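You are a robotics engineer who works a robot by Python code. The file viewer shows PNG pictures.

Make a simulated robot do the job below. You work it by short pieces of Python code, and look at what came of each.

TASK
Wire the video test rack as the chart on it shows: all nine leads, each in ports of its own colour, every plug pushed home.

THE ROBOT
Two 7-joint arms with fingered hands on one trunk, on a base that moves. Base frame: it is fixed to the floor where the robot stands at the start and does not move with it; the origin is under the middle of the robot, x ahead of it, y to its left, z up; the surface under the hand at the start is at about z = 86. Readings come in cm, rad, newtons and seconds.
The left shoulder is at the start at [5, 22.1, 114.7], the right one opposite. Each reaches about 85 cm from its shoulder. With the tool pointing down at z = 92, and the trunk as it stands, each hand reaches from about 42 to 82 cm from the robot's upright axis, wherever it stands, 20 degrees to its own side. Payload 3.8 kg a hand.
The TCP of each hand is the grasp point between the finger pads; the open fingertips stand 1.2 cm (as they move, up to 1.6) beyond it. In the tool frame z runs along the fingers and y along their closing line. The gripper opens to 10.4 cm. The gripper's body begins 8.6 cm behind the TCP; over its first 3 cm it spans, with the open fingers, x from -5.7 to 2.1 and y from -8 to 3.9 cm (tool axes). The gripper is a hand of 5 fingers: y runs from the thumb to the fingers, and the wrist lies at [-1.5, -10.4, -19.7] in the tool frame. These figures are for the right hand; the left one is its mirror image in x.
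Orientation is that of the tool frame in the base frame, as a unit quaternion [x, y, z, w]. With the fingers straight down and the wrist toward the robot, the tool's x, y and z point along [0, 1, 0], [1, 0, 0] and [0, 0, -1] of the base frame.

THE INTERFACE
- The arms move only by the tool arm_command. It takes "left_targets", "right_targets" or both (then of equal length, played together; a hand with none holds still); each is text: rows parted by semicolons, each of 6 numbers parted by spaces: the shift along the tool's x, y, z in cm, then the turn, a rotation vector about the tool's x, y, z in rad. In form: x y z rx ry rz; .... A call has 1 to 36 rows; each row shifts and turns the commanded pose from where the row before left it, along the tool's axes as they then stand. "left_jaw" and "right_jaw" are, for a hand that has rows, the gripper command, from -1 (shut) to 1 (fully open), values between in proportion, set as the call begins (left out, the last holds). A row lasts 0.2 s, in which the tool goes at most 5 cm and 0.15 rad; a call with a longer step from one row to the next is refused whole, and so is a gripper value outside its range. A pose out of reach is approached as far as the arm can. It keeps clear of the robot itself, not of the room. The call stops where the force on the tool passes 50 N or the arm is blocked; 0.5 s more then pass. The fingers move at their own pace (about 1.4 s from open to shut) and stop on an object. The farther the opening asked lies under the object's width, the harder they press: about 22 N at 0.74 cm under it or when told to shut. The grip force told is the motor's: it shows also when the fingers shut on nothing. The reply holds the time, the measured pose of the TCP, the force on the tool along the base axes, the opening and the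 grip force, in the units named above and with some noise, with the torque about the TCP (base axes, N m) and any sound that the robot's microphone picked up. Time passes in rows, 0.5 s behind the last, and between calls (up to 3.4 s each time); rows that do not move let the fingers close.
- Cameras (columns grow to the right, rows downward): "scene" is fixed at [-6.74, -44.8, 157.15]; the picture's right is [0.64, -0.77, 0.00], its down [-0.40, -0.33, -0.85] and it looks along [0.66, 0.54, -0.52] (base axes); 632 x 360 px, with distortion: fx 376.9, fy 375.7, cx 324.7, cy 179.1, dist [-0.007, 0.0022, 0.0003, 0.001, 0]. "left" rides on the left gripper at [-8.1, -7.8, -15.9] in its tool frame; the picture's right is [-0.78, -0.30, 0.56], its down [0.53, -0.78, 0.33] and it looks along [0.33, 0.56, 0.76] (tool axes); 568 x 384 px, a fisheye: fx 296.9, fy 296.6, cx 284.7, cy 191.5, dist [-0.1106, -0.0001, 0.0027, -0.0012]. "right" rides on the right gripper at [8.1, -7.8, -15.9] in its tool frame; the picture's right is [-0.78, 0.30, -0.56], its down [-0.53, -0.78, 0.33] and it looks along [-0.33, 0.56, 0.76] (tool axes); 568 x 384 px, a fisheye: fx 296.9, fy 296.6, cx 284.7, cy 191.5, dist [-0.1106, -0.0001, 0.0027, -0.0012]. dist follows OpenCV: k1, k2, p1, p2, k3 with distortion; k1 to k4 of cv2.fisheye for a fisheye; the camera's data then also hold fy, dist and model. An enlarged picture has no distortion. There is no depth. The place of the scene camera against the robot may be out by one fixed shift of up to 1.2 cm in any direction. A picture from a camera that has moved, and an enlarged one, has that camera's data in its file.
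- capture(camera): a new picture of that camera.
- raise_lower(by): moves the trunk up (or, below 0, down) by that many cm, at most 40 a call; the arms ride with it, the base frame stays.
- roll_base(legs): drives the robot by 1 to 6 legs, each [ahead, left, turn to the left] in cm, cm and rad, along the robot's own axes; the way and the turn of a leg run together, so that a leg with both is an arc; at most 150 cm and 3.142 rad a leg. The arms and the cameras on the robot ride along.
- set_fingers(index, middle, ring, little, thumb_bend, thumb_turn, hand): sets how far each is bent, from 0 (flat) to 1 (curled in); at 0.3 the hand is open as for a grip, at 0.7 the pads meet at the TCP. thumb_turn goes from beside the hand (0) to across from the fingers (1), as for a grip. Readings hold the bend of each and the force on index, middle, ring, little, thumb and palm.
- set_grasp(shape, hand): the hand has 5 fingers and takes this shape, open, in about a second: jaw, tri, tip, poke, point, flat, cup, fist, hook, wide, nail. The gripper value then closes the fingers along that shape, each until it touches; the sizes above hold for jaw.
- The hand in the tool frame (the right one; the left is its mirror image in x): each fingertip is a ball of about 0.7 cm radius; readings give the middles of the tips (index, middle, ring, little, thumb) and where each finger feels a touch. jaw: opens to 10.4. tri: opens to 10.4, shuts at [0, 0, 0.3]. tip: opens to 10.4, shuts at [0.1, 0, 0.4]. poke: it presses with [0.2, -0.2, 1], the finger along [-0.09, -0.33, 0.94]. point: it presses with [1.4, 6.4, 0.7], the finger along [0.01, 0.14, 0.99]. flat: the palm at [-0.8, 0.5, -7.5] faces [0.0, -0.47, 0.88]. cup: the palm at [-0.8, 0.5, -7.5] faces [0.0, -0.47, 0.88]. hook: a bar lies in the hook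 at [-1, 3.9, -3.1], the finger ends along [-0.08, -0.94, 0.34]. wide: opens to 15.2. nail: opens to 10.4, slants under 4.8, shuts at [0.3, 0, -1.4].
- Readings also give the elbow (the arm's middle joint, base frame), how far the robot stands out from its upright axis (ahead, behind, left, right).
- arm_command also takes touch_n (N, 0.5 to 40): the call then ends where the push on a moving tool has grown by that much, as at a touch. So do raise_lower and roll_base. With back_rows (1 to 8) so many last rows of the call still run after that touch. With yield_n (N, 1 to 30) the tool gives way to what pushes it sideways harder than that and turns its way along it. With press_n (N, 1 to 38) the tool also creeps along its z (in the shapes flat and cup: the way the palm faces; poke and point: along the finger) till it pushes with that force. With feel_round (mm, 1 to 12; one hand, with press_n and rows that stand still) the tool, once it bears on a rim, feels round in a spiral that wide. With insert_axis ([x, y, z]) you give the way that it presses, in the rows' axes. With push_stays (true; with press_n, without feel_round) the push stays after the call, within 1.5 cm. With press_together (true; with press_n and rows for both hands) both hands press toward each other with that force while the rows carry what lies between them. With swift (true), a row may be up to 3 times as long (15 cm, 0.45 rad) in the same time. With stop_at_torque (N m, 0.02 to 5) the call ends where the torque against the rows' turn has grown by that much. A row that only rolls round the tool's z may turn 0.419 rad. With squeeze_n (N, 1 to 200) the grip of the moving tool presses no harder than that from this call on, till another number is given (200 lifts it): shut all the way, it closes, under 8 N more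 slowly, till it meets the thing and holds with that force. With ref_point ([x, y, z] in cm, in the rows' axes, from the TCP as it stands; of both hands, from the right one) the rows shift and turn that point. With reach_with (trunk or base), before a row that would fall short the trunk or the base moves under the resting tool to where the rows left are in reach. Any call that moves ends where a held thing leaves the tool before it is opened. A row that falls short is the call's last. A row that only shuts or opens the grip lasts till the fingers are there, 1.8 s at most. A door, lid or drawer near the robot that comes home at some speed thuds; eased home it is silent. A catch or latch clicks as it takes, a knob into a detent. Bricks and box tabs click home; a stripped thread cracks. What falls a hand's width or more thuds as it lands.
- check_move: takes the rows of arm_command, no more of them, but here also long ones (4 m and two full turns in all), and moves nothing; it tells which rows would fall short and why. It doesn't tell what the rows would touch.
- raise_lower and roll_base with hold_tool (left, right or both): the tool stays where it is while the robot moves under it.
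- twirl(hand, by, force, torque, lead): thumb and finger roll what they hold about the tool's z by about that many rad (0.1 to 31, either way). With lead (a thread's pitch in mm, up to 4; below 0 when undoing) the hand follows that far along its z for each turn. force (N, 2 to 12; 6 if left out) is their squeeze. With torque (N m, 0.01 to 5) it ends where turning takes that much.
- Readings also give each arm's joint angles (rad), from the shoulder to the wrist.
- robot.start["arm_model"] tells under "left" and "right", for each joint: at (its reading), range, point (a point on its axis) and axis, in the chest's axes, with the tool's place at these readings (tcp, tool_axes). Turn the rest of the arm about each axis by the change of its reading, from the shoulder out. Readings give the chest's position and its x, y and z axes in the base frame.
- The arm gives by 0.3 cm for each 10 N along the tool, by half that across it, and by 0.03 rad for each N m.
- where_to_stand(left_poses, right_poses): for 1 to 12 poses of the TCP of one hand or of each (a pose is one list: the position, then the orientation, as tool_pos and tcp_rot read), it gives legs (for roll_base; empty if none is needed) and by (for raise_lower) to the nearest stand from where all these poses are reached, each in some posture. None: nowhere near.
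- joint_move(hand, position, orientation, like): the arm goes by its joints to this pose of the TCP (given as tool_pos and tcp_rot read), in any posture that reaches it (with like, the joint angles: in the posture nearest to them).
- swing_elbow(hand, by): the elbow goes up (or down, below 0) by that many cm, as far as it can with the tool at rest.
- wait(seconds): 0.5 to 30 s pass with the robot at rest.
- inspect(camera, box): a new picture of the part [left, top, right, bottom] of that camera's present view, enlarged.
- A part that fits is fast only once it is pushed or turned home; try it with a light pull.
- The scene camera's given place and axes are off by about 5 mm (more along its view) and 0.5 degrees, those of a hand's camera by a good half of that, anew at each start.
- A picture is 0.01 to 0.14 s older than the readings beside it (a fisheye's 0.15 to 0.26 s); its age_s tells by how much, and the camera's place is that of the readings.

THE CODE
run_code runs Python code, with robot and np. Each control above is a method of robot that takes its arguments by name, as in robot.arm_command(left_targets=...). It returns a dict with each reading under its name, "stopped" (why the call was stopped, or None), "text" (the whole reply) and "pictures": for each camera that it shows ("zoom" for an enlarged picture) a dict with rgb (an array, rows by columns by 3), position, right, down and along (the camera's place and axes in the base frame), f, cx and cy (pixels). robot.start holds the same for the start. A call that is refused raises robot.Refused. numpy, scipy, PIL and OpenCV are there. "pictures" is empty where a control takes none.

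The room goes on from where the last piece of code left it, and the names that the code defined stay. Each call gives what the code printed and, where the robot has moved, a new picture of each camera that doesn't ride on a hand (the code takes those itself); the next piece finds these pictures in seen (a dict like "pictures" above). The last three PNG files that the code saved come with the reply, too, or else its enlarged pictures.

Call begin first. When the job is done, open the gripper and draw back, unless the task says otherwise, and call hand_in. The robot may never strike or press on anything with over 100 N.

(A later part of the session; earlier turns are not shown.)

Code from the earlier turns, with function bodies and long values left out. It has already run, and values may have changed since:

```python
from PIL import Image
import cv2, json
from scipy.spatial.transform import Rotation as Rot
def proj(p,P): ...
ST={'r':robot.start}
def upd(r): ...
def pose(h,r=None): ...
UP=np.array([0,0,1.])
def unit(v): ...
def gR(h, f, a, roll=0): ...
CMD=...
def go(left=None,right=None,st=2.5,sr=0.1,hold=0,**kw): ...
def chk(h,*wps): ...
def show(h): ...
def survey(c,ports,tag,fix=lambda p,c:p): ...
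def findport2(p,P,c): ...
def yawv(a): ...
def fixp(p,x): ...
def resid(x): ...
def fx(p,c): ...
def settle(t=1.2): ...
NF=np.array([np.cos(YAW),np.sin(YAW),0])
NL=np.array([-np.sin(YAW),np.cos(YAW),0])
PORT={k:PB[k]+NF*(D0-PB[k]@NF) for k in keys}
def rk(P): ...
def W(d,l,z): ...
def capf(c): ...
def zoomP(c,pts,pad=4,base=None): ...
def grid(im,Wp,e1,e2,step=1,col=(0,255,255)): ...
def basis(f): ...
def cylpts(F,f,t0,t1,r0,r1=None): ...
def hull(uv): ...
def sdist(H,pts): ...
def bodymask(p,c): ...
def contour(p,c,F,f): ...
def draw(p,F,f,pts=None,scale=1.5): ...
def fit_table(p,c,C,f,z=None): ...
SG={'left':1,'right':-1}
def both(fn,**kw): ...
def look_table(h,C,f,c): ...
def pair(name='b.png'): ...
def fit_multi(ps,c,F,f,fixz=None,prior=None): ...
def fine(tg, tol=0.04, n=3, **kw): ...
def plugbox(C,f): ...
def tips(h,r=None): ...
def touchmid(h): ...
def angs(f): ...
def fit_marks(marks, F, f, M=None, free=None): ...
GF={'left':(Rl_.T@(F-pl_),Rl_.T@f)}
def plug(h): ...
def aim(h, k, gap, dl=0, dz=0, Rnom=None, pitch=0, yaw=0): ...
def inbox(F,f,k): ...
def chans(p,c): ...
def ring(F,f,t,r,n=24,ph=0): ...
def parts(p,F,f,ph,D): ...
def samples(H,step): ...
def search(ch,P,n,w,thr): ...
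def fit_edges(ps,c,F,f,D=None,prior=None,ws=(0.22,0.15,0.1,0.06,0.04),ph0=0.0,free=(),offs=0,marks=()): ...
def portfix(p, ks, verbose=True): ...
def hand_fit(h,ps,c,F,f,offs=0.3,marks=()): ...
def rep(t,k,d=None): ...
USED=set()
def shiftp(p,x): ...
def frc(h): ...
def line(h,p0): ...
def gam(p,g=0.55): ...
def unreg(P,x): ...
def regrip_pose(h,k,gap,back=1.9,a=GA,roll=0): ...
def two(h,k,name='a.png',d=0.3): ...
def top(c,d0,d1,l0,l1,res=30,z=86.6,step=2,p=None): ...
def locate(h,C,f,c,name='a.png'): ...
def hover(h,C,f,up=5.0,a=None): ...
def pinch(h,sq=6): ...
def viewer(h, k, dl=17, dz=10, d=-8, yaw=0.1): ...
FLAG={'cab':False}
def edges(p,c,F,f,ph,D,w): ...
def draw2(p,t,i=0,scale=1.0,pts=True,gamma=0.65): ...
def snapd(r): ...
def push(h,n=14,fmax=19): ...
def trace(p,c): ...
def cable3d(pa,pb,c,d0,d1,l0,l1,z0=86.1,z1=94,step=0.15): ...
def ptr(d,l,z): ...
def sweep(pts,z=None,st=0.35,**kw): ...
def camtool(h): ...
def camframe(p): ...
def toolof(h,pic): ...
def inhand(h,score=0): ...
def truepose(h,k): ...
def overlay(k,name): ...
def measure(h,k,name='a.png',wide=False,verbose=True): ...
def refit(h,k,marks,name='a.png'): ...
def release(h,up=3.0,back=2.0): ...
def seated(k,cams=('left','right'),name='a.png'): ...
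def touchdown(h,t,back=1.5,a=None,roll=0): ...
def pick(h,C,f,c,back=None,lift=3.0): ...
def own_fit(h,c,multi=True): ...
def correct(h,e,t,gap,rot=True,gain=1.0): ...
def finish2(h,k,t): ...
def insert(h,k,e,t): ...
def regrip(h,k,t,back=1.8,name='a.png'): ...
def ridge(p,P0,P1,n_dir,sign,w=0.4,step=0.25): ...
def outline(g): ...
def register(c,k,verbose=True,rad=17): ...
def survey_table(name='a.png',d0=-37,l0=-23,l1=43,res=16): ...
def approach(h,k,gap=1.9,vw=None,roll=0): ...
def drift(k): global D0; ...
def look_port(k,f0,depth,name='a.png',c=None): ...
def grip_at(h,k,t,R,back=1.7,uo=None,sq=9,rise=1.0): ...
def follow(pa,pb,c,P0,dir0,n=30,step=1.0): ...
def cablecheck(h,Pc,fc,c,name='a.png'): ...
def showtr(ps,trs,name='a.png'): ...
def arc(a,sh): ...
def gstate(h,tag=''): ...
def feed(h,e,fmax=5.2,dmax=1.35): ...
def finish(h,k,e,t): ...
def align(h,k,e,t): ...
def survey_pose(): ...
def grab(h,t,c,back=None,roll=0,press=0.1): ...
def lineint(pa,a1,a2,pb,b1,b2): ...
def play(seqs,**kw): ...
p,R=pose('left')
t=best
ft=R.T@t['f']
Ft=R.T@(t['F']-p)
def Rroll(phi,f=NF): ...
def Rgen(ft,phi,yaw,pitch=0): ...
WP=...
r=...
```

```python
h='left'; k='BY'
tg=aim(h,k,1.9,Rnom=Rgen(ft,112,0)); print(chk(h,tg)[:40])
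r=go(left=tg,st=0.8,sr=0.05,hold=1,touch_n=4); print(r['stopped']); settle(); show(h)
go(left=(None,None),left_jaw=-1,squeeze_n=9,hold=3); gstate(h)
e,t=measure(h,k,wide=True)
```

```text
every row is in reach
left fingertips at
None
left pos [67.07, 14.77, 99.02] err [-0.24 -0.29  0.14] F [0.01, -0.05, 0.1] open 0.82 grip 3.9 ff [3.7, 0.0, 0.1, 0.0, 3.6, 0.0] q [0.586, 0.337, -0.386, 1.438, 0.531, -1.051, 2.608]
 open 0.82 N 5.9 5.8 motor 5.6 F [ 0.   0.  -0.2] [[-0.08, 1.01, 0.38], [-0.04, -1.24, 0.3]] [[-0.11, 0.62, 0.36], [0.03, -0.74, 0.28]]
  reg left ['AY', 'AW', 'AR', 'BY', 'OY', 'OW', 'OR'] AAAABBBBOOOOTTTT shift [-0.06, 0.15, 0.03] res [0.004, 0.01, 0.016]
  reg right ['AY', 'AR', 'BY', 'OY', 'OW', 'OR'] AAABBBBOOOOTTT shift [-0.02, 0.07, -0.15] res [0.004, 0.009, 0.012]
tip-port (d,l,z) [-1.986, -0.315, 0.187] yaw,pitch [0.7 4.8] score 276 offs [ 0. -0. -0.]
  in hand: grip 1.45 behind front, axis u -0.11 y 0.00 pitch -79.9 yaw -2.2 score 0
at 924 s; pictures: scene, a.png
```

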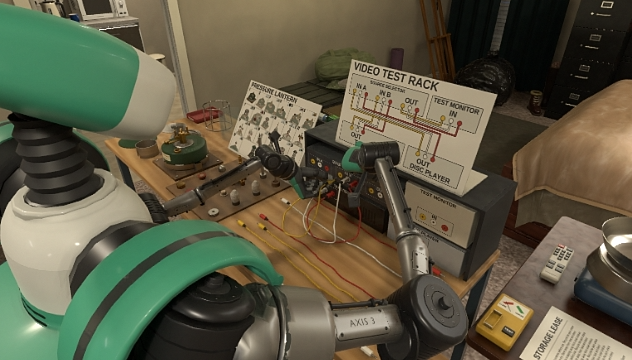

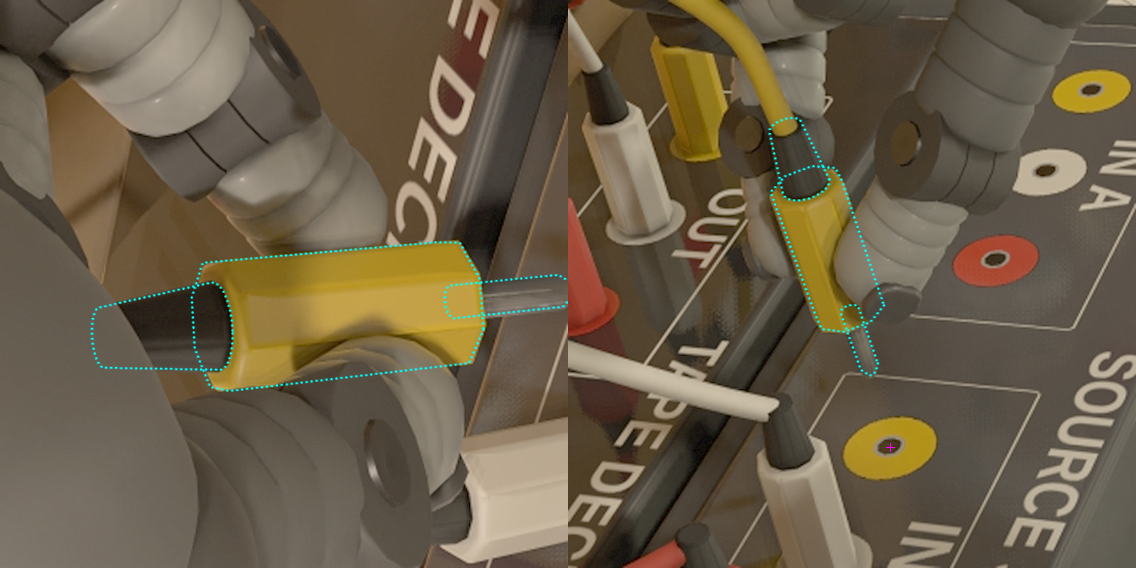

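```python
a=align(h,k,e,t)
if a:
    e,t=a
    ok=feed(h,e); print(ok)
    e,t=measure(h,k,verbose=False)
```

```text
tip-port (d,l,z) [-0.689, 0.074, -0.034] yaw,pitch [0.2 0.3] score 272 offs [ 0. -0.  0.]
  in hand: grip 1.43 behind front, axis u -0.12 y -0.00 pitch -80.3 yaw -2.3 score 0
tip-port (d,l,z) [-0.311, 0.034, 0.013] yaw,pitch [0.2 0.1] score 273 offs [ 0. -0. -0.]
  in hand: grip 1.43 behind front, axis u -0.12 y -0.00 pitch -80.2 yaw -2.1 score 0
  cmd depth -0.01 F [-0.1  0.4 -0.6] (6.0, 5.8) 0.83 
  cmd depth 0.16 F [-0.5 -0.2  0. ] (5.8, 6.0) 0.83 
  cmd depth 0.33 F [-0.1 -0.2  0.2] (5.8, 6.0) 0.83 
  cmd depth 0.50 F [-2.3  0.7 -0.7] (9.4, 8.2) 0.78 
  cmd depth 0.67 F [-3.2  0.5 -0.2] (9.1, 8.6) 0.82 
  cmd depth 0.84 F [-3.2  0.4 -0.4] (9.1, 8.3) 0.85 
  cmd depth 1.01 F [-4.9  0.2 -0.4] (9.4, 8.5) 0.86 
  cmd depth 1.18 F [-6.5  0.2 -0.4] (9.2, 8.7) 0.86 
True
tip-port (d,l,z) [0.749, 0.009, 0.031] yaw,pitch [-0.2  0.6] score 270 offs [ 0.01 -0.    0.  ]
  in hand: grip 1.41 behind front, axis u -0.01 y -0.02 pitch -79.9 yaw -2.7 score 0
at 938 s; pictures: scene, a.png
```

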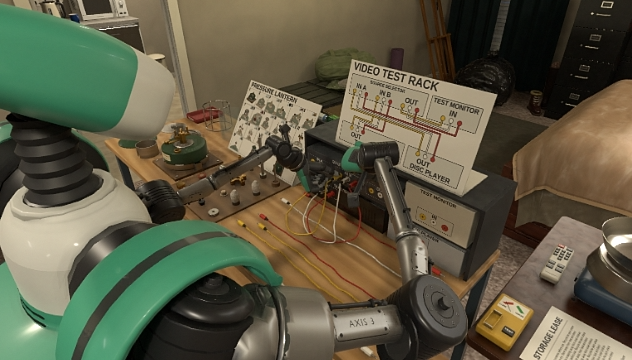

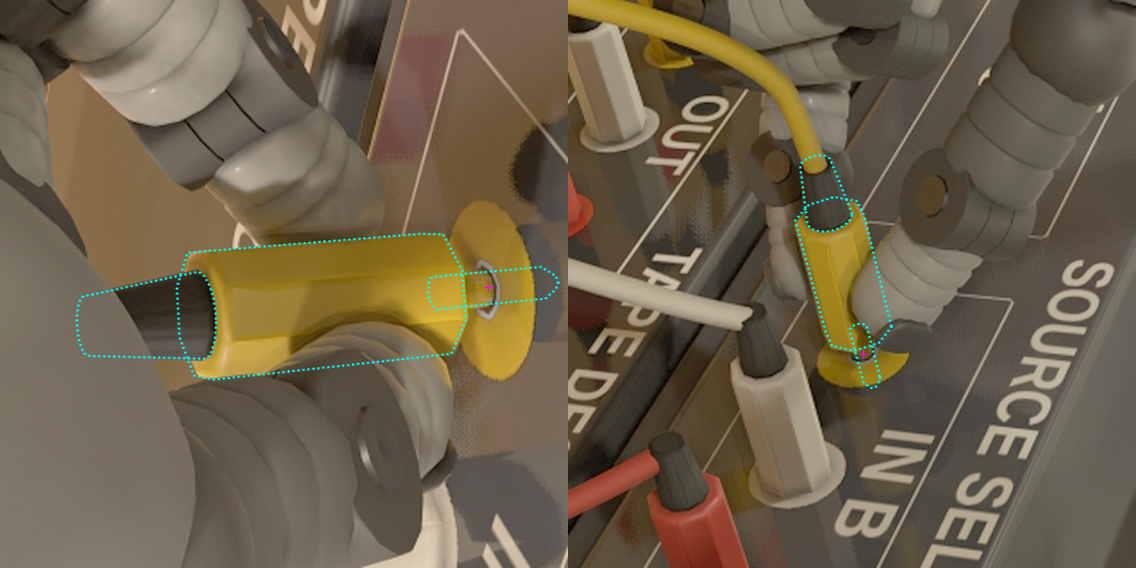

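```python
USED.add('BY')
go(left=(None,None),left_jaw=-1,squeeze_n=17,hold=3); gstate(h)
ok=push(h); print(ok)
if ok:
    for i in range(2):
        if frc(h)[0]>-15: go(**{h:(CMD[h][0]+NF*0.15,None)},st=0.08,hold=2); print('  last',frc(h))
settle(0.6); e,t=measure(h,k,verbose=False); gstate(h)
```

```text
open 0.67 N 17.1 16.5 motor 16.7 F [-5.7  0.7 -1. ] [[-0.15, 0.87, 0.41], [0.08, -1.2, 0.28]] [[-0.02, 0.5, 0.41], [0.09, -0.76, 0.29]]
  moved [ 0.    0.05 -0.22] F [-9.2  0.2  1.4] 15.6 17.1 0.68 
  moved [ 0.06  0.04 -0.18] F [-10.7  -0.    0.7] 16.4 16.9 0.63 
  moved [ 0.29 -0.12 -0.05] F [-9.5 -0.2  0.4] 17.7 16.5 0.71 SNAP
  moved [ 0.44 -0.01 -0.08] F [-10.   -0.    0.1] 17.8 16.7 0.71 
  moved [ 0.42  0.04 -0.12] F [-12.8  -0.3  -0.2] 17.3 17.0 0.7 
True
  last [-14.3  -0.8   0.6]
  last [-17.3  -0.5   0.4]
tip-port (d,l,z) [1.342, -0.067, 0.105] yaw,pitch [-0.6  1.6] score 220 offs [ 0. -0.  0.]
  in hand: grip 1.97 behind front, axis u 0.71 y 0.02 pitch -79.6 yaw -4.0 score 0
 open 0.71 N 21.4 18.1 motor 17.4 F [-17.7   0.7   0.5] [[-0.25, 0.94, 0.4], [0.01, -1.08, 0.2]] [[-0.21, 0.62, 0.55], [0.2, -0.69, 0.32]]
at 946 s; pictures: scene, a.png
```

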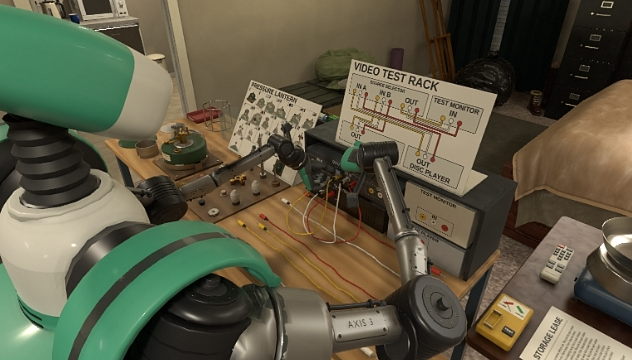

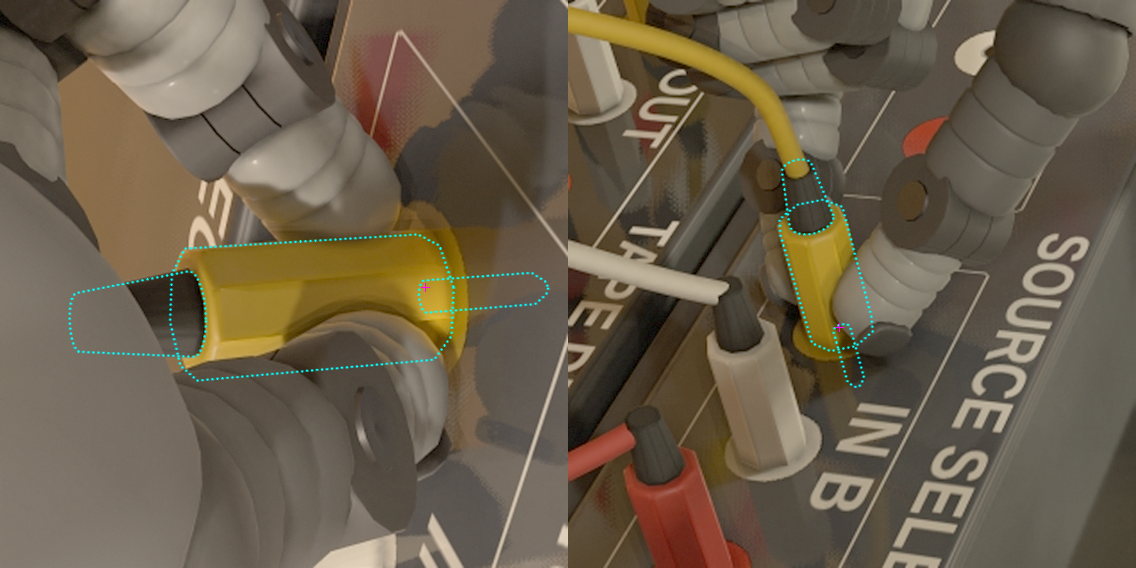

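```python
F=frc(h); R=CMD[h][1]
go(left=(CMD[h][0]+NF*F[0]*0.042,None),st=0.2,hold=1)
go(left=(None,None),left_jaw=-0.62,squeeze_n=200,hold=3); gstate(h)
u=unit(np.cross(NF,R[:,1])); u=u if u@NL>0 else -u; print(u@NL,u[2])
go(left=(CMD[h][0]+u*2.2-NF*0.8,None),st=0.5); go(left=(CMD[h][0]+u*2+UP*1.5-NF*1.5,None),st=0.8); settle()
seated('BY'); pair('b.png')
```

```text
open 2.07 N 0.1 0.0 motor 0.1 F [-0.9  0.3 -0. ] [[0.05, 1.69, 0.34], [0.0, -1.76, 0.3]] [None, None]
0.9272383882022983 0.3744715896353208
BY SEAT gap (d,l,z) [-0.02, -0.01, 0.03] [0.3 0.7] 276
at 954 s; pictures: scene, a.png, b.png
```

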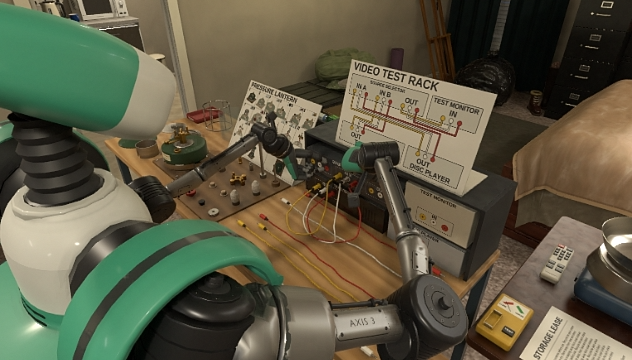

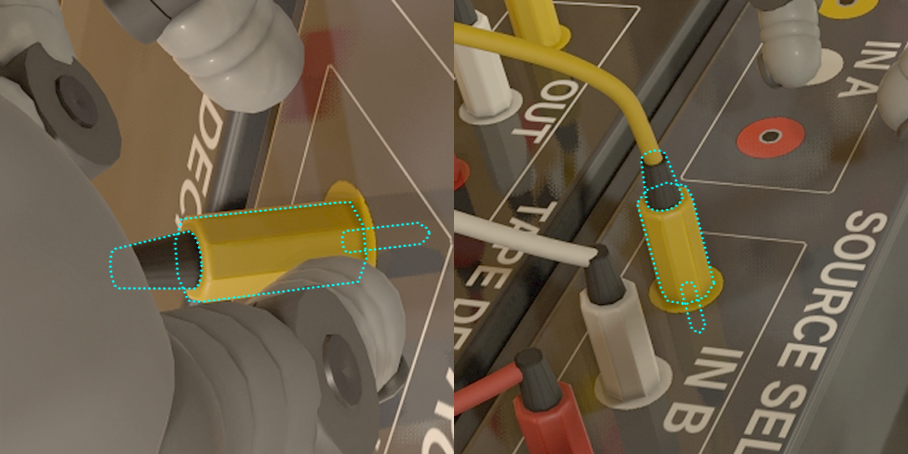

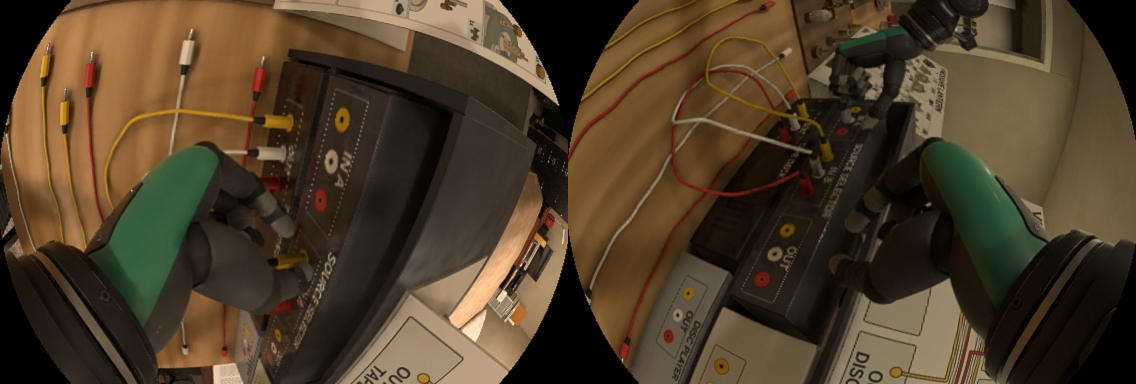

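```python
wl=[(W(-8,28,106),CMD['left'][1]),(W(-16,28,110),Rgen(ft,150,-30,-15)),(W(-16,30,111),gR('left',yawv(1.0),10)),(W(-14,32,110),gR('left',yawv(0.6),25,-10))]
print(chk('left',*wl)[:40]); print(chk('right',(W(-16,-12,110),gR('right',yawv(-0.9),25,-10)))[:40])
go(left=wl[0],st=1.2); go(left=wl[1],right=(W(-16,-12,110),gR('right',yawv(-0.9),25,-10)),st=2,sr=0.08)
for w in wl[2:]: go(left=w,st=2,sr=0.08)
settle(); show('left'); show('right'); print(ST['r']['left_elbow'],ST['r']['right_elbow']); survey_table()
```

```text
every row is in reach
left fingertips at
every row is in reach
right fingertips a
left pos [58.74, 26.01, 110.01] err [-0.32 -0.22  0.01] F [0.07, 0.22, -0.29] open 2.07 grip 0.0 ff [0.0, 0.0, 0.1, 0.0, 0.1, 0.0] q [1.093, 0.841, -0.78, 1.585, 1.162, -1.332, -0.709]
right pos [52.6, -17.31, 109.9] err [-0.08  0.04 -0.1 ] F [-0.21, -0.04, 0.05] open 1.85 grip 0.0 ff [0.0, 0.1, 0.1, 0.0, 0.0, 0.0] q [1.084, 0.689, -0.876, 1.876, 0.749, -1.642, 0.103]
[21.35, 42.43, 119.08] [23.55, -38.99, 117.35]
at 967 s; pictures: scene, a.png
```

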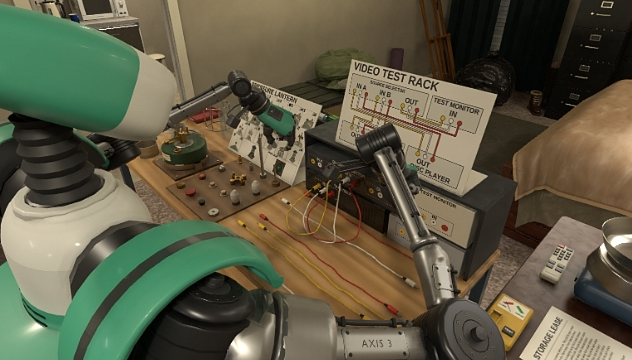

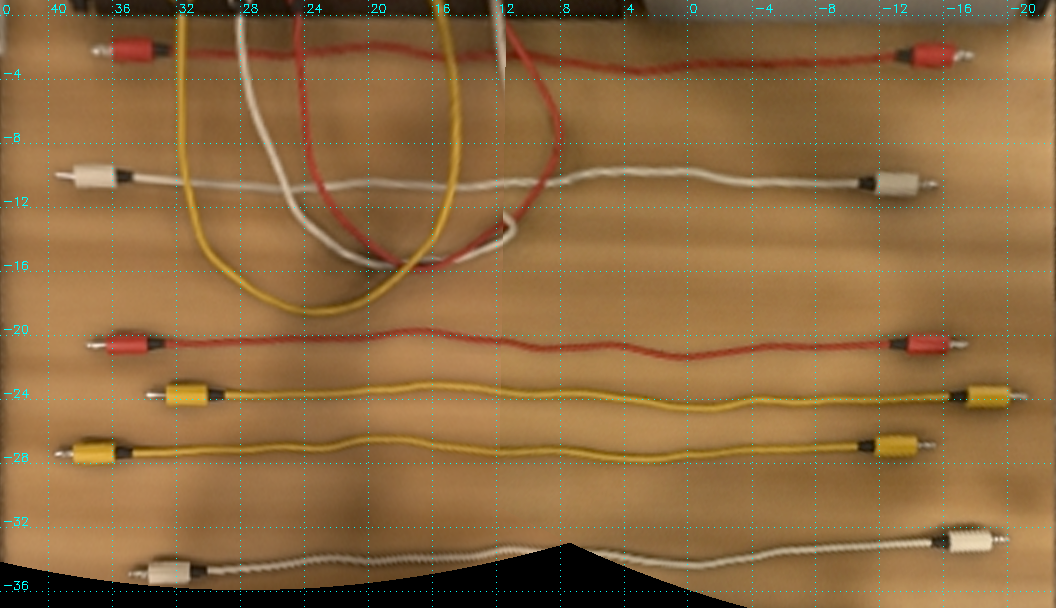

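```python
tg=(W(-20,-4,100),gR('right',yawv(-0.3),45)); vl=(W(-22,16,104),gR('left',yawv(0.0),45))
print(chk('right',tg)[:30],chk('left',vl)[:30])
go(right=tg,left=vl,st=2)
ims=[]
def snap2(tag):
    settle(0.8); r=ST['r']; p,R=pose('right'); print(tag,r['right_opening'],r['right_fingertips'])
    c=p+R@np.array([0,0,-1.0]); box=[c+R@np.array(v)*3.2 for v in ([1,0,0],[-1,0,0],[0,1,0],[0,-1,0],[0,0,1],[0,0,-1])]
    out=[]
    for cam in ('right','left'):
        z=zoomP(cam,box); im=gam(z,0.6).copy()
        for X in [p+R@np.array(x) for x in r['right_fingertips'][::4]]:
            u,v=proj(z,X); cv2.circle(im,(int(u),int(v)),3,(255,0,255),-1)
        u,v=proj(z,p); cv2.circle(im,(int(u),int(v)),3,(0,255,0),-1)
        out.append(cv2.resize(im,(400,400)))
    ims.append(np.vstack(out))
snap2('tip')
upd(robot.set_grasp(shape='nail',hand='right'))
go(right=(None,None),right_jaw=-0.58,hold=7); snap2('nail open')
go(right=(None,None),right_jaw=-0.8,hold=4); snap2('nail 1.1')
Image.fromarray(np.hstack(ims)).save('a.png')
```

```text
every row is in reach
right fi every row is in reach
left fin
tip 1.85 [[0.05, 1.79, 0.35], [-0.77, -0.49, -4.69], [-2.52, -0.73, -5.53], [-3.59, -0.84, -6.24], [0.03, -1.82, 0.3]]
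nail open 2.18 [[0.29, 1.77, -1.4], [-0.8, -0.41, -4.72], [-2.49, -0.75, -5.53], [-3.7, -0.78, -6.22], [0.15, -1.84, -1.5]]
nail 1.1 1.1 [[0.34, 1.23, -1.32], [-0.8, -0.41, -4.72], [-2.6, -0.63, -5.52], [-3.62, -0.72, -6.21], [0.35, -1.23, -1.53]]
at 979 s; pictures: scene, a.png
```

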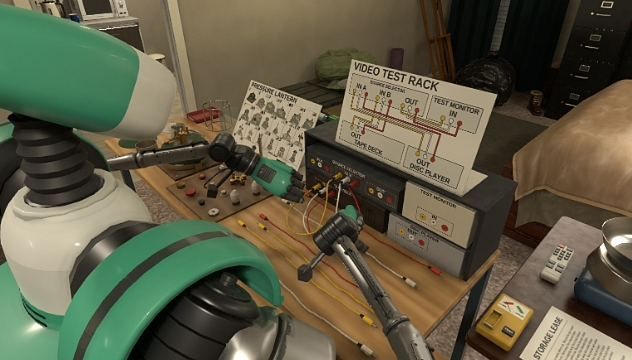

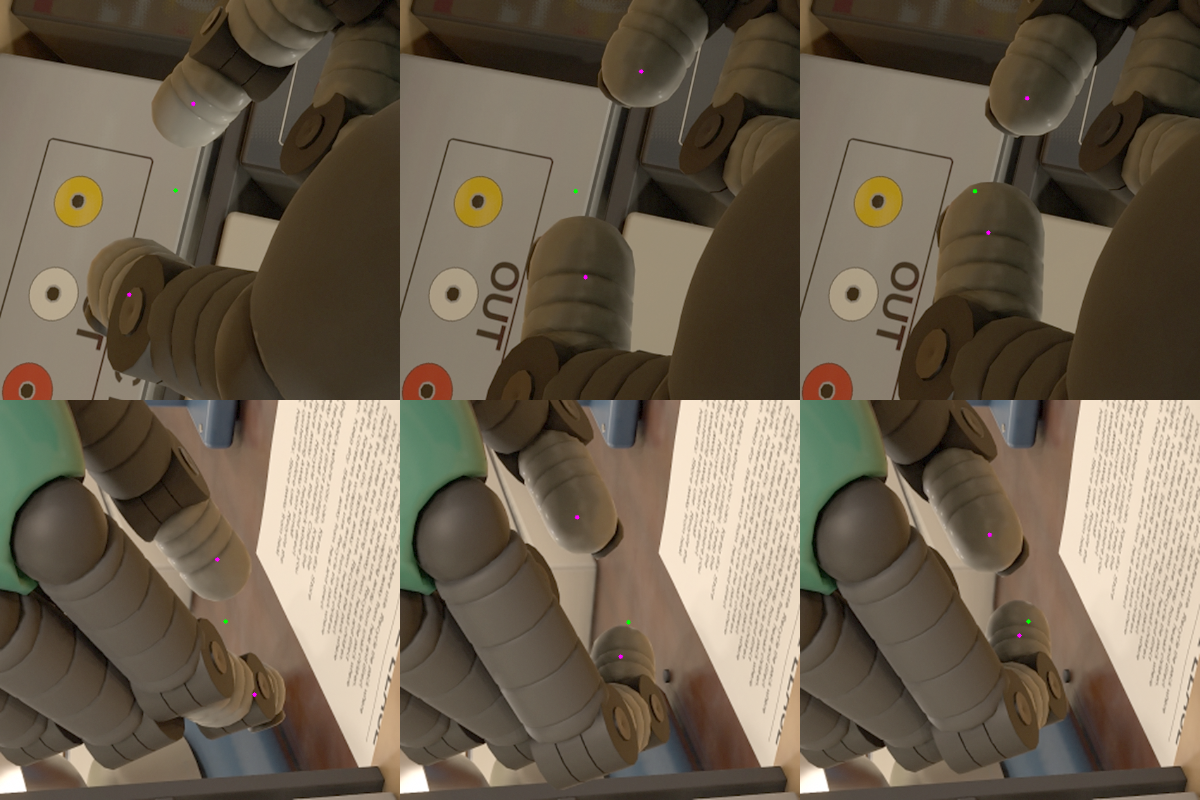

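```python
upd(robot.set_grasp(shape='tip',hand='right')); go(right=(None,None),right_jaw=-0.62,hold=7)
h='right'; FLAG['cab']=False; C=W(-24,-18.7,86.65); f=-NL
vw=viewer('right','DY',dl=15,dz=15,d=-12)
print(chk(h,hover(h,C,f),(C+UP*0.4,gR(h,f,45)))[:30],chk('left',vw)[:30])
go(right=hover(h,C,f),left=vw,right_jaw=-0.62,squeeze_n=200,st=2); settle()
t=locate(h,C,f,'Y'); Image.fromarray(ST['loc_'+h]).save('a.png'); show(h); print(ST['r']['right_elbow'])
```

```text
every row is in reach
right fi every row is in reach
left fin
right plug at [-23.86 -18.54  86.8 ] yaw -90.2 score 150
right pos [43.85, -22.56, 91.75] err [-0.25  0.16  0.05] F [0.16, 0.09, -0.11] open 1.96 grip 0.0 ff [0.0, 0.0, 0.0, 0.0, 0.1, 0.0] q [0.543, 0.572, -1.009, 1.899, -0.236, -1.88, 0.634]
[15.96, -35.92, 105.7]
at 987 s; pictures: scene, a.png
```

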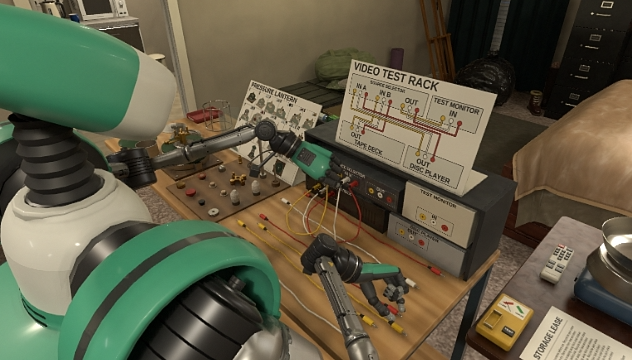

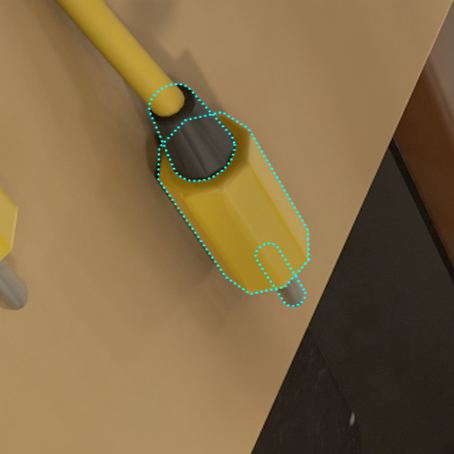

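```python
grab(h,t,'Y'); Image.fromarray(ST['own']).save('a.png')
```

```text
STOPPED: stopped in row 12 (right hand): the force on the tool changed by as much as was asked; the commanded 
right down: z 87.02 off [-0.1   0.07] [-0.4  0.3  1.7]
pressed open 1.88 N 3.0 0.8 motor 0.0 F [-0.3  0.9  3.6] [[0.0, 1.73, 0.52], [0.05, -1.81, 0.31]] [[0.31, 1.93, 1.3], [0.39, -2.1, 1.26]]
right pinch open 0.67 ff 11.3 6.1 F [1.1 0.1 5.2] z 87.29 [[0.09, 0.93, 0.49], [0.03, -1.18, 0.29]] [[0.21, 0.92, 0.83], [0.06, -0.55, 0.42]]
lifted open 0.61 N 3.0 3.3 motor 3.1 F [-0.  0. -0.] [[0.09, 0.93, 0.49], [-0.01, -1.27, 0.29]] [[0.19, 0.47, 0.52], [0.18, -0.71, 0.4]]
  in hand: grip 1.81 behind front, axis u -0.68 y 0.04 pitch 1.1 yaw -2.0 score 105
at 1000 s; pictures: scene, a.png
```

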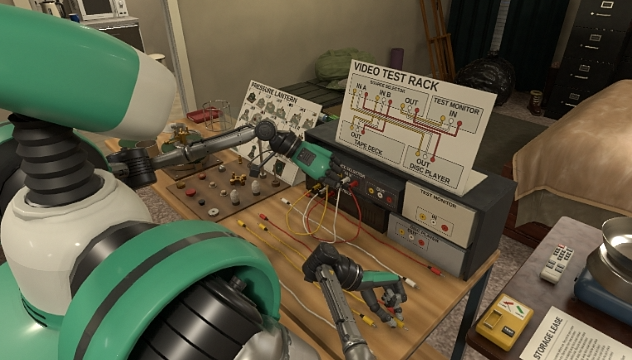

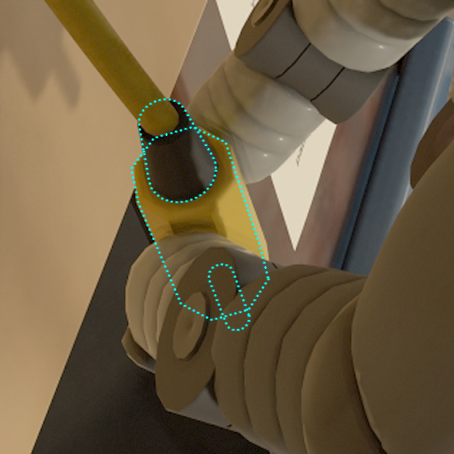

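```python
def held(h):
    p,R=pose(h); return p+R@GF[h][0],R@GF[h][1]
ts=locate(h,W(-20.7,-15,86.65),-NL,'R'); im0=ST['loc_'+h]
def over(h,ts,gap,flip=False):
    p,R=CMD[h]; g=R@GF[h][1]; fs=ts['f']*(1 if ts['f']@g>0 else -1)
    yaw=np.arctan2(np.cross(g,fs)[2],g[:2]@fs[:2]); R2=Rot.from_rotvec(UP*yaw).as_matrix()@R
    Ch=GF[h][0]-GF[h][1]*1.24; P=ts['C']+UP*(1.16+gap)-R2@Ch
    return P+(CMD[h][0]-pose(h)[0])*0.7,R2
tg=over(h,ts,0.7); print(rk(tg[0]),rk(CMD[h][0]))
go(right=(np.r_[tg[0][:2],CMD[h][0][2]],tg[1]),st=0.5); go(right=tg,st=0.3); settle(0.9); gstate(h)
th=own_fit(h,'Y'); ts2=locate(h,ts['C'],ts['f'],'R')
Image.fromarray(np.hstack([im0,ST['own'],ST['loc_'+h]])).save('a.png'); print(rk(th['C'])-rk(ts2['C']))
```

```text
right plug at [-20.73 -14.89  86.8 ] yaw -92.3 score 124
[-20.69 -13.92  89.36] [-23.97 -18.04  89.36]
 open 0.63 N 3.3 3.1 motor 2.3 F [-0.  -0.2 -0.2] [[0.09, 0.93, 0.49], [0.17, -1.35, 0.31]] [[0.17, 0.47, 0.52], [0.2, -0.64, 0.33]]
  in hand: grip 1.60 behind front, axis u -0.64 y 0.02 pitch 1.1 yaw -2.6 score 129
right plug at [-20.56 -14.74  86.8 ] yaw -90.2 score 120
[-0.07  0.19  2.05]
at 1004 s; pictures: scene, a.png
```

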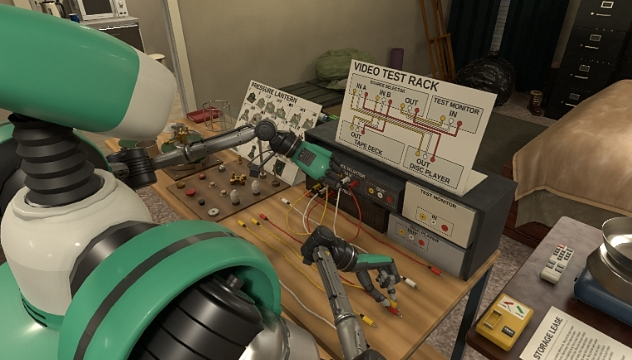

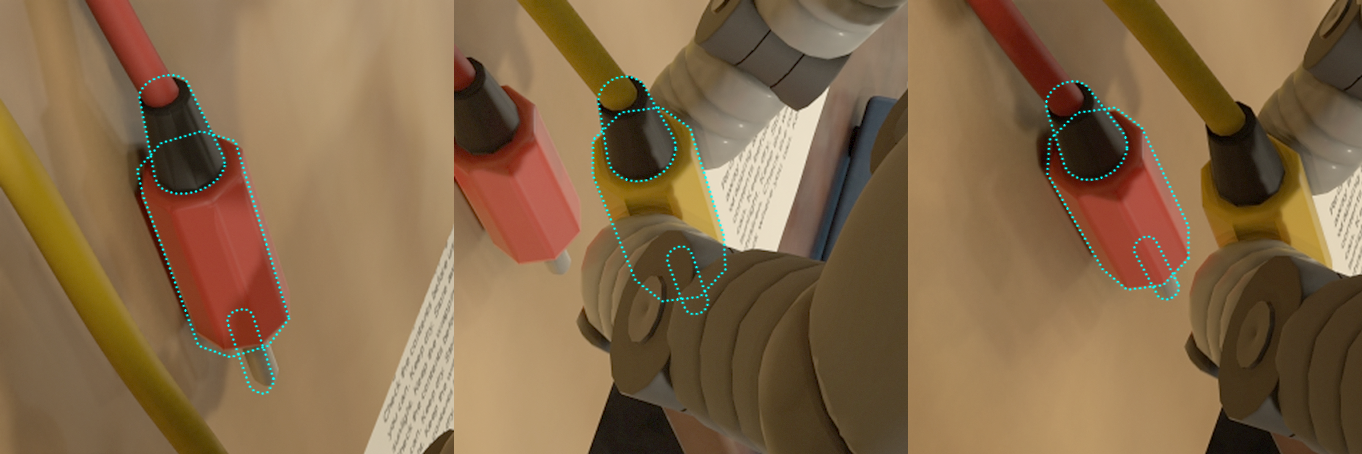

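```python
go(right=(CMD[h][0]+NF*0.07-UP*0.6,None),st=0.2,hold=2); gstate(h)
z0=None
for i in range(10):
    r=go(right=(CMD[h][0]-UP*0.14,None),st=0.08,hold=2); F=frc(h)
    print(i,'z %.2f'%CMD[h][0][2],F,r['right_opening'],r['right_finger forces'][0],r['right_finger forces'][4],r['right_touch'][::4])
    if z0 is None and F[2]>1.0: z0=CMD[h][0][2]+0.1
    if F[2]>7.5 or (z0 and z0-CMD[h][0][2]>0.62) or min(r['right_finger forces'][0],r['right_finger forces'][4])<1: break
settle(0.6); th=own_fit(h,'Y'); Image.fromarray(ST['own']).save('a.png'); gstate(h)
```

```text
open 0.55 N 3.1 3.1 motor 3.1 F [-0.2 -0.2 -0.2] [[0.09, 0.93, 0.49], [0.0, -1.31, 0.28]] [[0.1, 0.45, 0.45], [0.08, -0.73, 0.37]]
0 z 88.62 [-0.2 -0.1 -0.1] 0.55 3.0 3.0 [[0.06, 0.53, 0.53], [0.18, -0.68, 0.43]]
1 z 88.48 [-0.  -0.  -0.2] 0.71 3.2 3.3 [[0.27, 0.46, 0.51], [0.2, -0.77, 0.45]]
2 z 88.34 [-0.1  0.2  1.4] 0.7 3.3 3.5 [[0.29, 0.5, 0.49], [0.11, -0.68, 0.4]]
3 z 88.20 [0.3 0.3 3.3] 0.62 7.4 7.5 [[0.17, 0.42, 0.52], [0.05, -0.69, 0.34]]
4 z 88.06 [ 0.6 -0.   6.6] 0.63 8.1 8.2 [[0.11, 0.48, 0.45], [0.01, -0.7, 0.41]]
5 z 87.92 [0.2 0.  9.3] 0.68 8.3 8.7 [[0.05, 0.56, 0.47], [0.01, -0.76, 0.4]]
  in hand: grip 1.76 behind front, axis u -0.48 y 0.07 pitch 0.5 yaw -1.8 score 105
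 open 0.69 N 8.2 8.8 motor 6.8 F [ 0.  -0.1  8.7] [[0.16, 0.99, 0.47], [0.05, -1.21, 0.29]] [[0.06, 0.42, 0.42], [0.0, -0.7, 0.33]]
at 1012 s; pictures: scene, a.png
```

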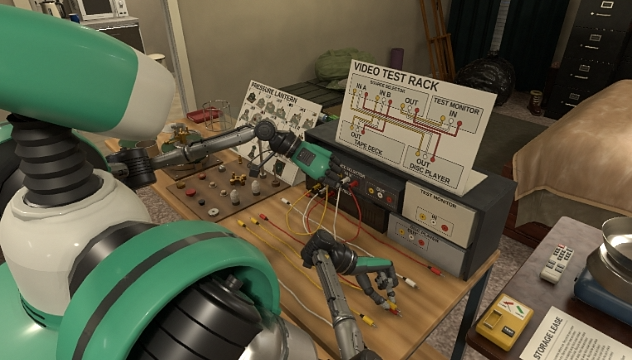

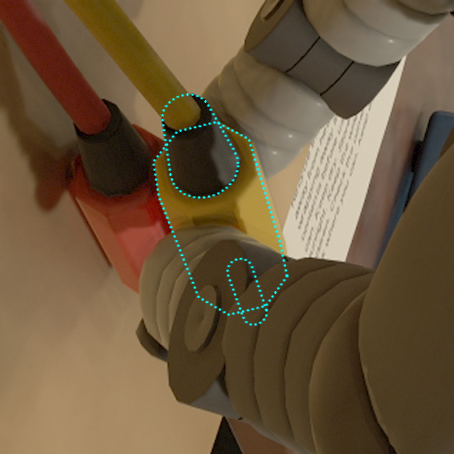

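```python
r=go(right=(None,None),right_jaw=-1,squeeze_n=2.5,hold=4); gstate(h,'eased'); print(pose(h)[0][2])
settle(0.6); th=own_fit(h,'Y'); im0=ST['own']
for i in range(3):
    if th is not None and (GF[h][0]-GF[h][1]*((GF[h][0]@np.array([SG[h]*.707,0,.707])-0.27)))@np.array([SG[h]*.707,0,-.707])>-0.2: break
    r=go(right=(CMD[h][0]-UP*0.1,None),st=0.08,hold=2); gstate(h,'lower'); settle(0.6); th=own_fit(h,'Y')
Image.fromarray(np.hstack([im0,ST['own']])).save('a.png')
```

```text
eased open 0.53 N 1.4 1.1 motor 2.9 F [ 0.1 -0.2  4.8] [[0.21, 0.61, 0.42], [0.03, -0.96, 0.22]] [[0.39, 0.31, 0.45], [0.4, -0.47, 0.46]]
87.9
  in hand: grip 2.02 behind front, axis u -0.83 y 0.03 pitch 35.5 yaw -1.0 score 34
lower open 0.17 N 1.5 1.8 motor 2.5 F [-0.2 -0.1  1.6] [[0.05, 0.47, 0.35], [0.07, -0.9, 0.34]] [[0.3, 0.25, 0.28], [0.31, -0.51, 0.29]]
  in hand: grip 2.05 behind front, axis u -0.83 y 0.03 pitch 37.7 yaw -1.7 score 35
lower open 0.16 N 2.5 1.9 motor 2.8 F [0.1 0.5 3. ] [[0.05, 0.47, 0.35], [0.02, -0.89, 0.37]] [[0.38, 0.16, 0.63], [0.36, -0.53, 0.48]]
  in hand: grip 1.96 behind front, axis u -0.69 y 0.03 pitch 41.0 yaw -1.1 score 40
lower open 0.16 N 3.9 2.4 motor 2.1 F [0.5 0.1 4.8] [[0.05, 0.47, 0.35], [0.02, -0.89, 0.37]] [[0.33, 0.39, 0.65], [0.38, -0.47, 0.48]]
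  in hand: grip 1.96 behind front, axis u -0.68 y 0.03 pitch 39.2 yaw -0.9 score 41
at 1018 s; pictures: scene, a.png
```

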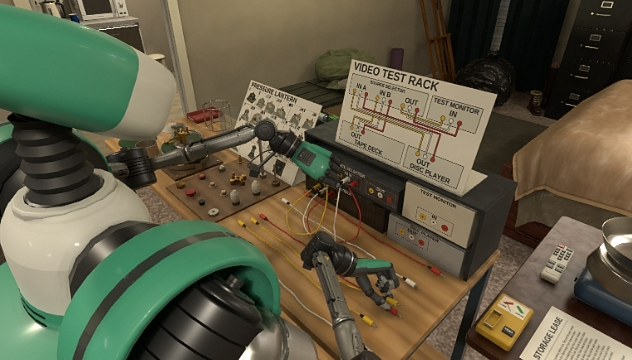

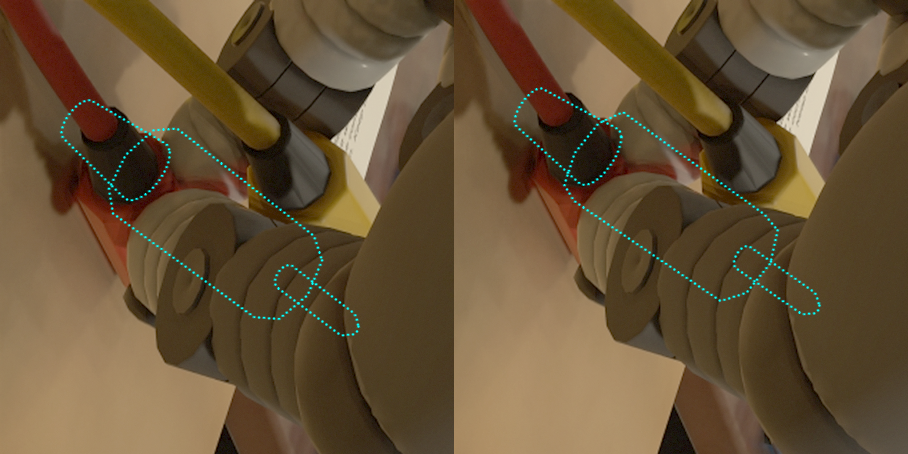

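```python
go(right=(np.r_[CMD[h][0][:2],88.1],None),st=0.12,hold=2); gstate(h)
go(right=(None,None),right_jaw=-0.73,squeeze_n=200,hold=4); settle(0.8); gstate(h)
GF[h]=(np.array([-1.1,0.05,1.5]),np.array([-0.707,0,0.707]))
th=own_fit(h,'Y'); p,R=pose(h); c=p
zl=zoomP('left',[c+UP*2.5,c-UP*2.5,c+NL*4,c-NL*4,c+NF*3,c-NF*3])
Image.fromarray(np.hstack([ST['own'],cv2.resize(gam(zl,0.7),ST['own'].shape[1::-1])])).save('a.png')
```

```text
open 0.15 N 0.2 0.0 motor 2.7 F [-0.1  0.  -0.2] [[0.12, 0.5, 0.31], [0.0, -0.78, 0.24]] [None, None]
 open 1.14 N 0.0 0.0 motor 0.1 F [ 0.4 -0.1  0. ] [[0.0, 1.38, 0.39], [-0.02, -1.36, 0.31]] [None, None]
  in hand: grip 1.55 behind front, axis u -0.24 y 0.14 pitch 1.4 yaw 7.1 score 84
at 1023 s; pictures: scene, a.png
```

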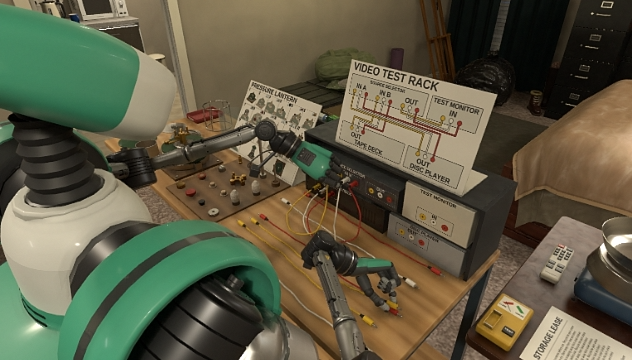

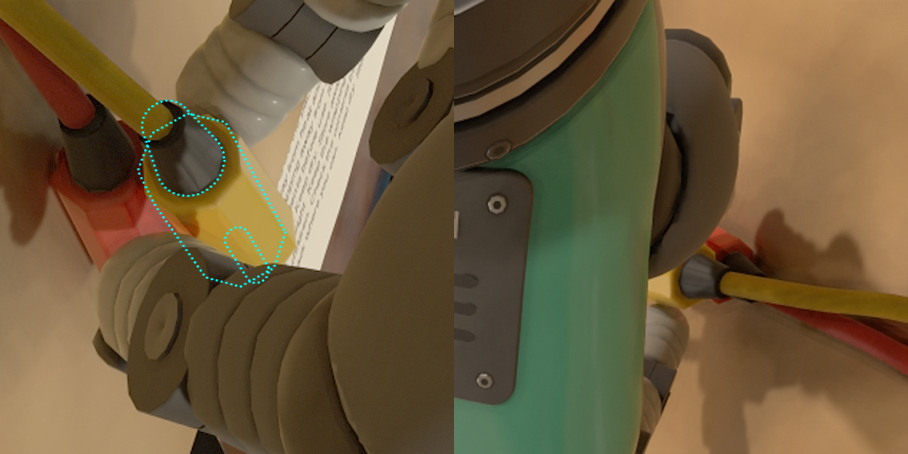

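```python
pinch(h,6); go(right=(CMD[h][0]+UP*2.5,None),st=0.4); settle(0.8); gstate(h,'lifted'); own_fit(h,'Y'); Image.fromarray(ST['own']).save('a.png')
```

```text
right pinch open 0.37 ff 6.7 6.7 F [0.1 0.  0.1] z 88.18 [[0.14, 1.14, 0.59], [0.05, -1.14, 0.33]] [[0.04, 0.56, 0.43], [0.03, -0.59, 0.28]]
lifted open 0.41 N 6.7 6.6 motor 6.2 F [-0. -0.  0.] [[0.14, 1.14, 0.59], [0.13, -1.18, 0.35]] [[0.16, 0.57, 0.41], [0.08, -0.61, 0.34]]
  in hand: grip 1.69 behind front, axis u -0.26 y 0.12 pitch 2.4 yaw 0.9 score 92
at 1027 s; pictures: scene, a.png
```

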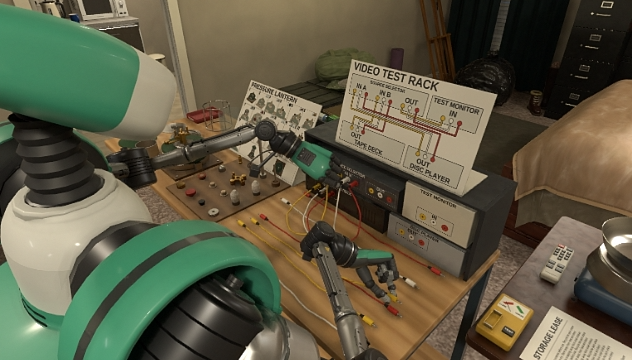

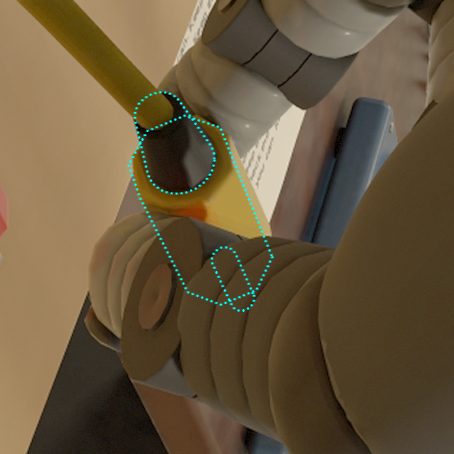

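```python
k='DY'
wp=[(W(-18,-12,92),gR(h,yawv(-0.95),45)),(W(-11,-5,92.5),gR(h,yawv(-0.15),45))]
print(chk(h,*wp,aim(h,k,1.9))[:30])
for w in wp: go(right=w,st=0.7,sr=0.06); gstate(h)
approach(h,k,vw=vw); own_fit(h,'Y'); e,t=measure(h,k,wide=True); pair('b.png')
```

```text
every row is in reach
right fi
 open 0.41 N 6.7 6.5 motor 6.3 F [-0.4 -0.  -0.6] [[0.14, 1.14, 0.59], [0.13, -1.18, 0.35]] [[0.01, 0.57, 0.42], [0.11, -0.58, 0.39]]
 open 0.41 N 6.7 6.5 motor 5.9 F [0.5 0.1 0.8] [[0.11, 1.06, 0.6], [0.13, -1.18, 0.35]] [[0.07, 0.58, 0.36], [0.11, -0.65, 0.29]]
at port 0.41 6.6 6.4 [ 0.3  0.1 -0.2]
  in hand: grip 1.55 behind front, axis u -0.23 y 0.10 pitch 2.0 yaw 0.7 score 112
  reg right ['DW', 'DR', 'MY'] DDDMMM shift [0.18, 0.07, -0.11] res [0.007, 0.012, 0.018]
  reg left ['OY', 'OW', 'OR', 'DY', 'MY', 'MR'] OOOODDDMMM shift [0.0, 0.05, -0.02] res [0.005, 0.012, 0.018]
tip-port (d,l,z) [-1.89, -0.083, -0.034] yaw,pitch [-0.7  0.3] score 153 offs [-0.    0.   -0.01]
  in hand: grip 1.56 behind front, axis u -0.22 y 0.09 pitch 2.6 yaw 0.3 score 0
at 1037 s; pictures: scene, a.png, b.png
```

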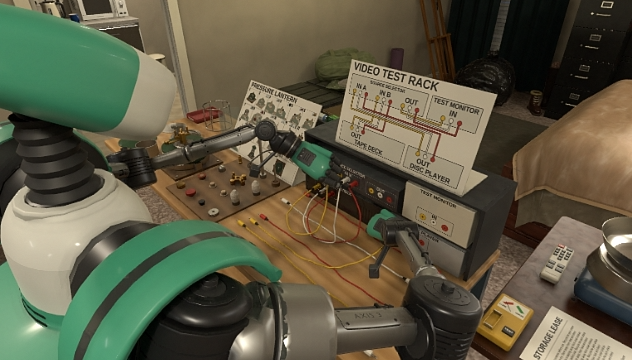

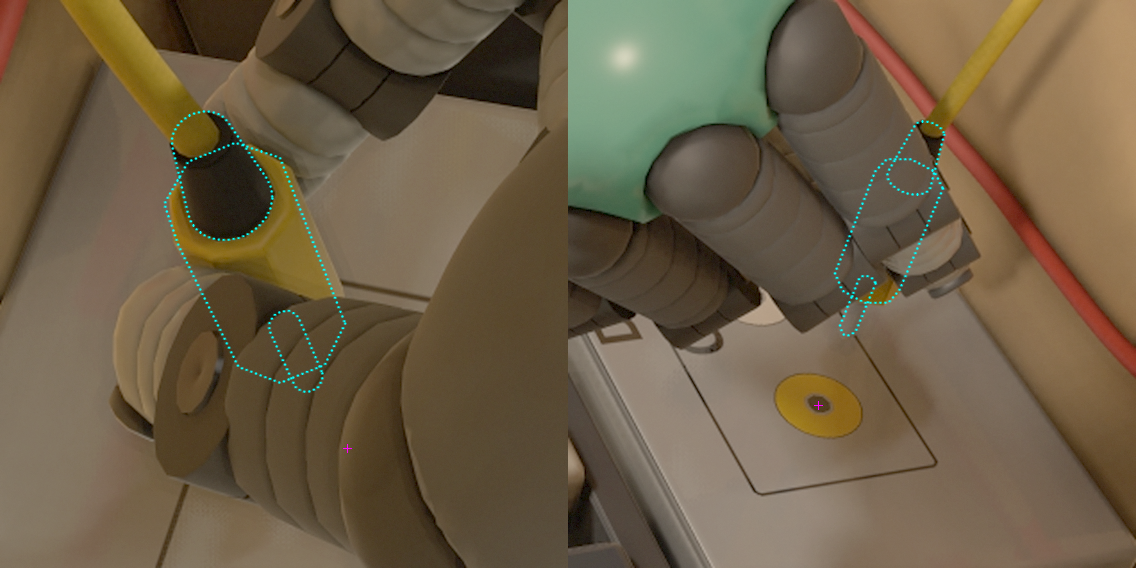

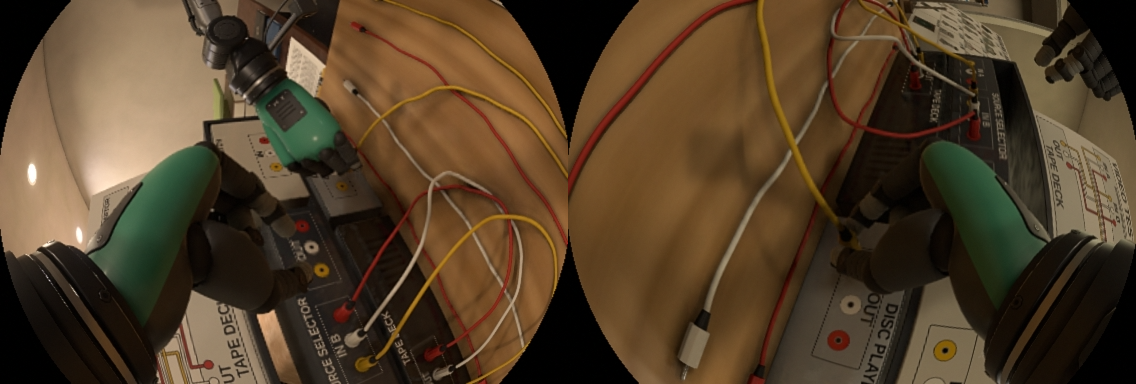

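```python
vwD=(W(-6.5,12,104),gR('left',yawv(-0.1),68)); print(chk('left',vwD)[:200])
go(left=vwD,st=1.0,sr=0.06,touch_n=4); settle(); show('left'); print(ST['r']['left_elbow'])
e,t=measure(h,k,wide=True); pair('b.png')
```

```text
every row is in reach
left fingertips at the last pose, as now bent (base frame): [[64.3, 3.6, 103.9], [60.3, 6.6, 106.7], [60.2, 6.9, 108.4], [60.2, 7.0, 109.6], [64.9, 7.1, 103.9]]
left pos [64.15, 5.19, 104.03] err [-0.38 -0.4   0.03] F [0.13, 0.0, -0.12] open 2.07 grip 0.0 ff [0.1, 0.0, 0.0, 0.0, 0.1, 0.0] q [0.785, 0.579, -0.82, 1.511, 1.412, -0.511, -1.874]
[20.63, 36.32, 110.33]
  reg right ['DW', 'DR', 'MY'] DDDMMM shift [0.18, 0.07, -0.11] res [0.007, 0.012, 0.014]
  reg left ['OY', 'OW', 'OR', 'DY'] OOOODDDMM shift [0.16, 0.24, -0.11] res [0.005, 0.013, 0.013]
tip-port (d,l,z) [-1.875, -0.097, -0.032] yaw,pitch [-1.   0.5] score 209 offs [-0.  0. -0.]
  in hand: grip 1.58 behind front, axis u -0.23 y 0.09 pitch 2.8 yaw -0.0 score 0
at 1041 s; pictures: scene, a.png, b.png
```

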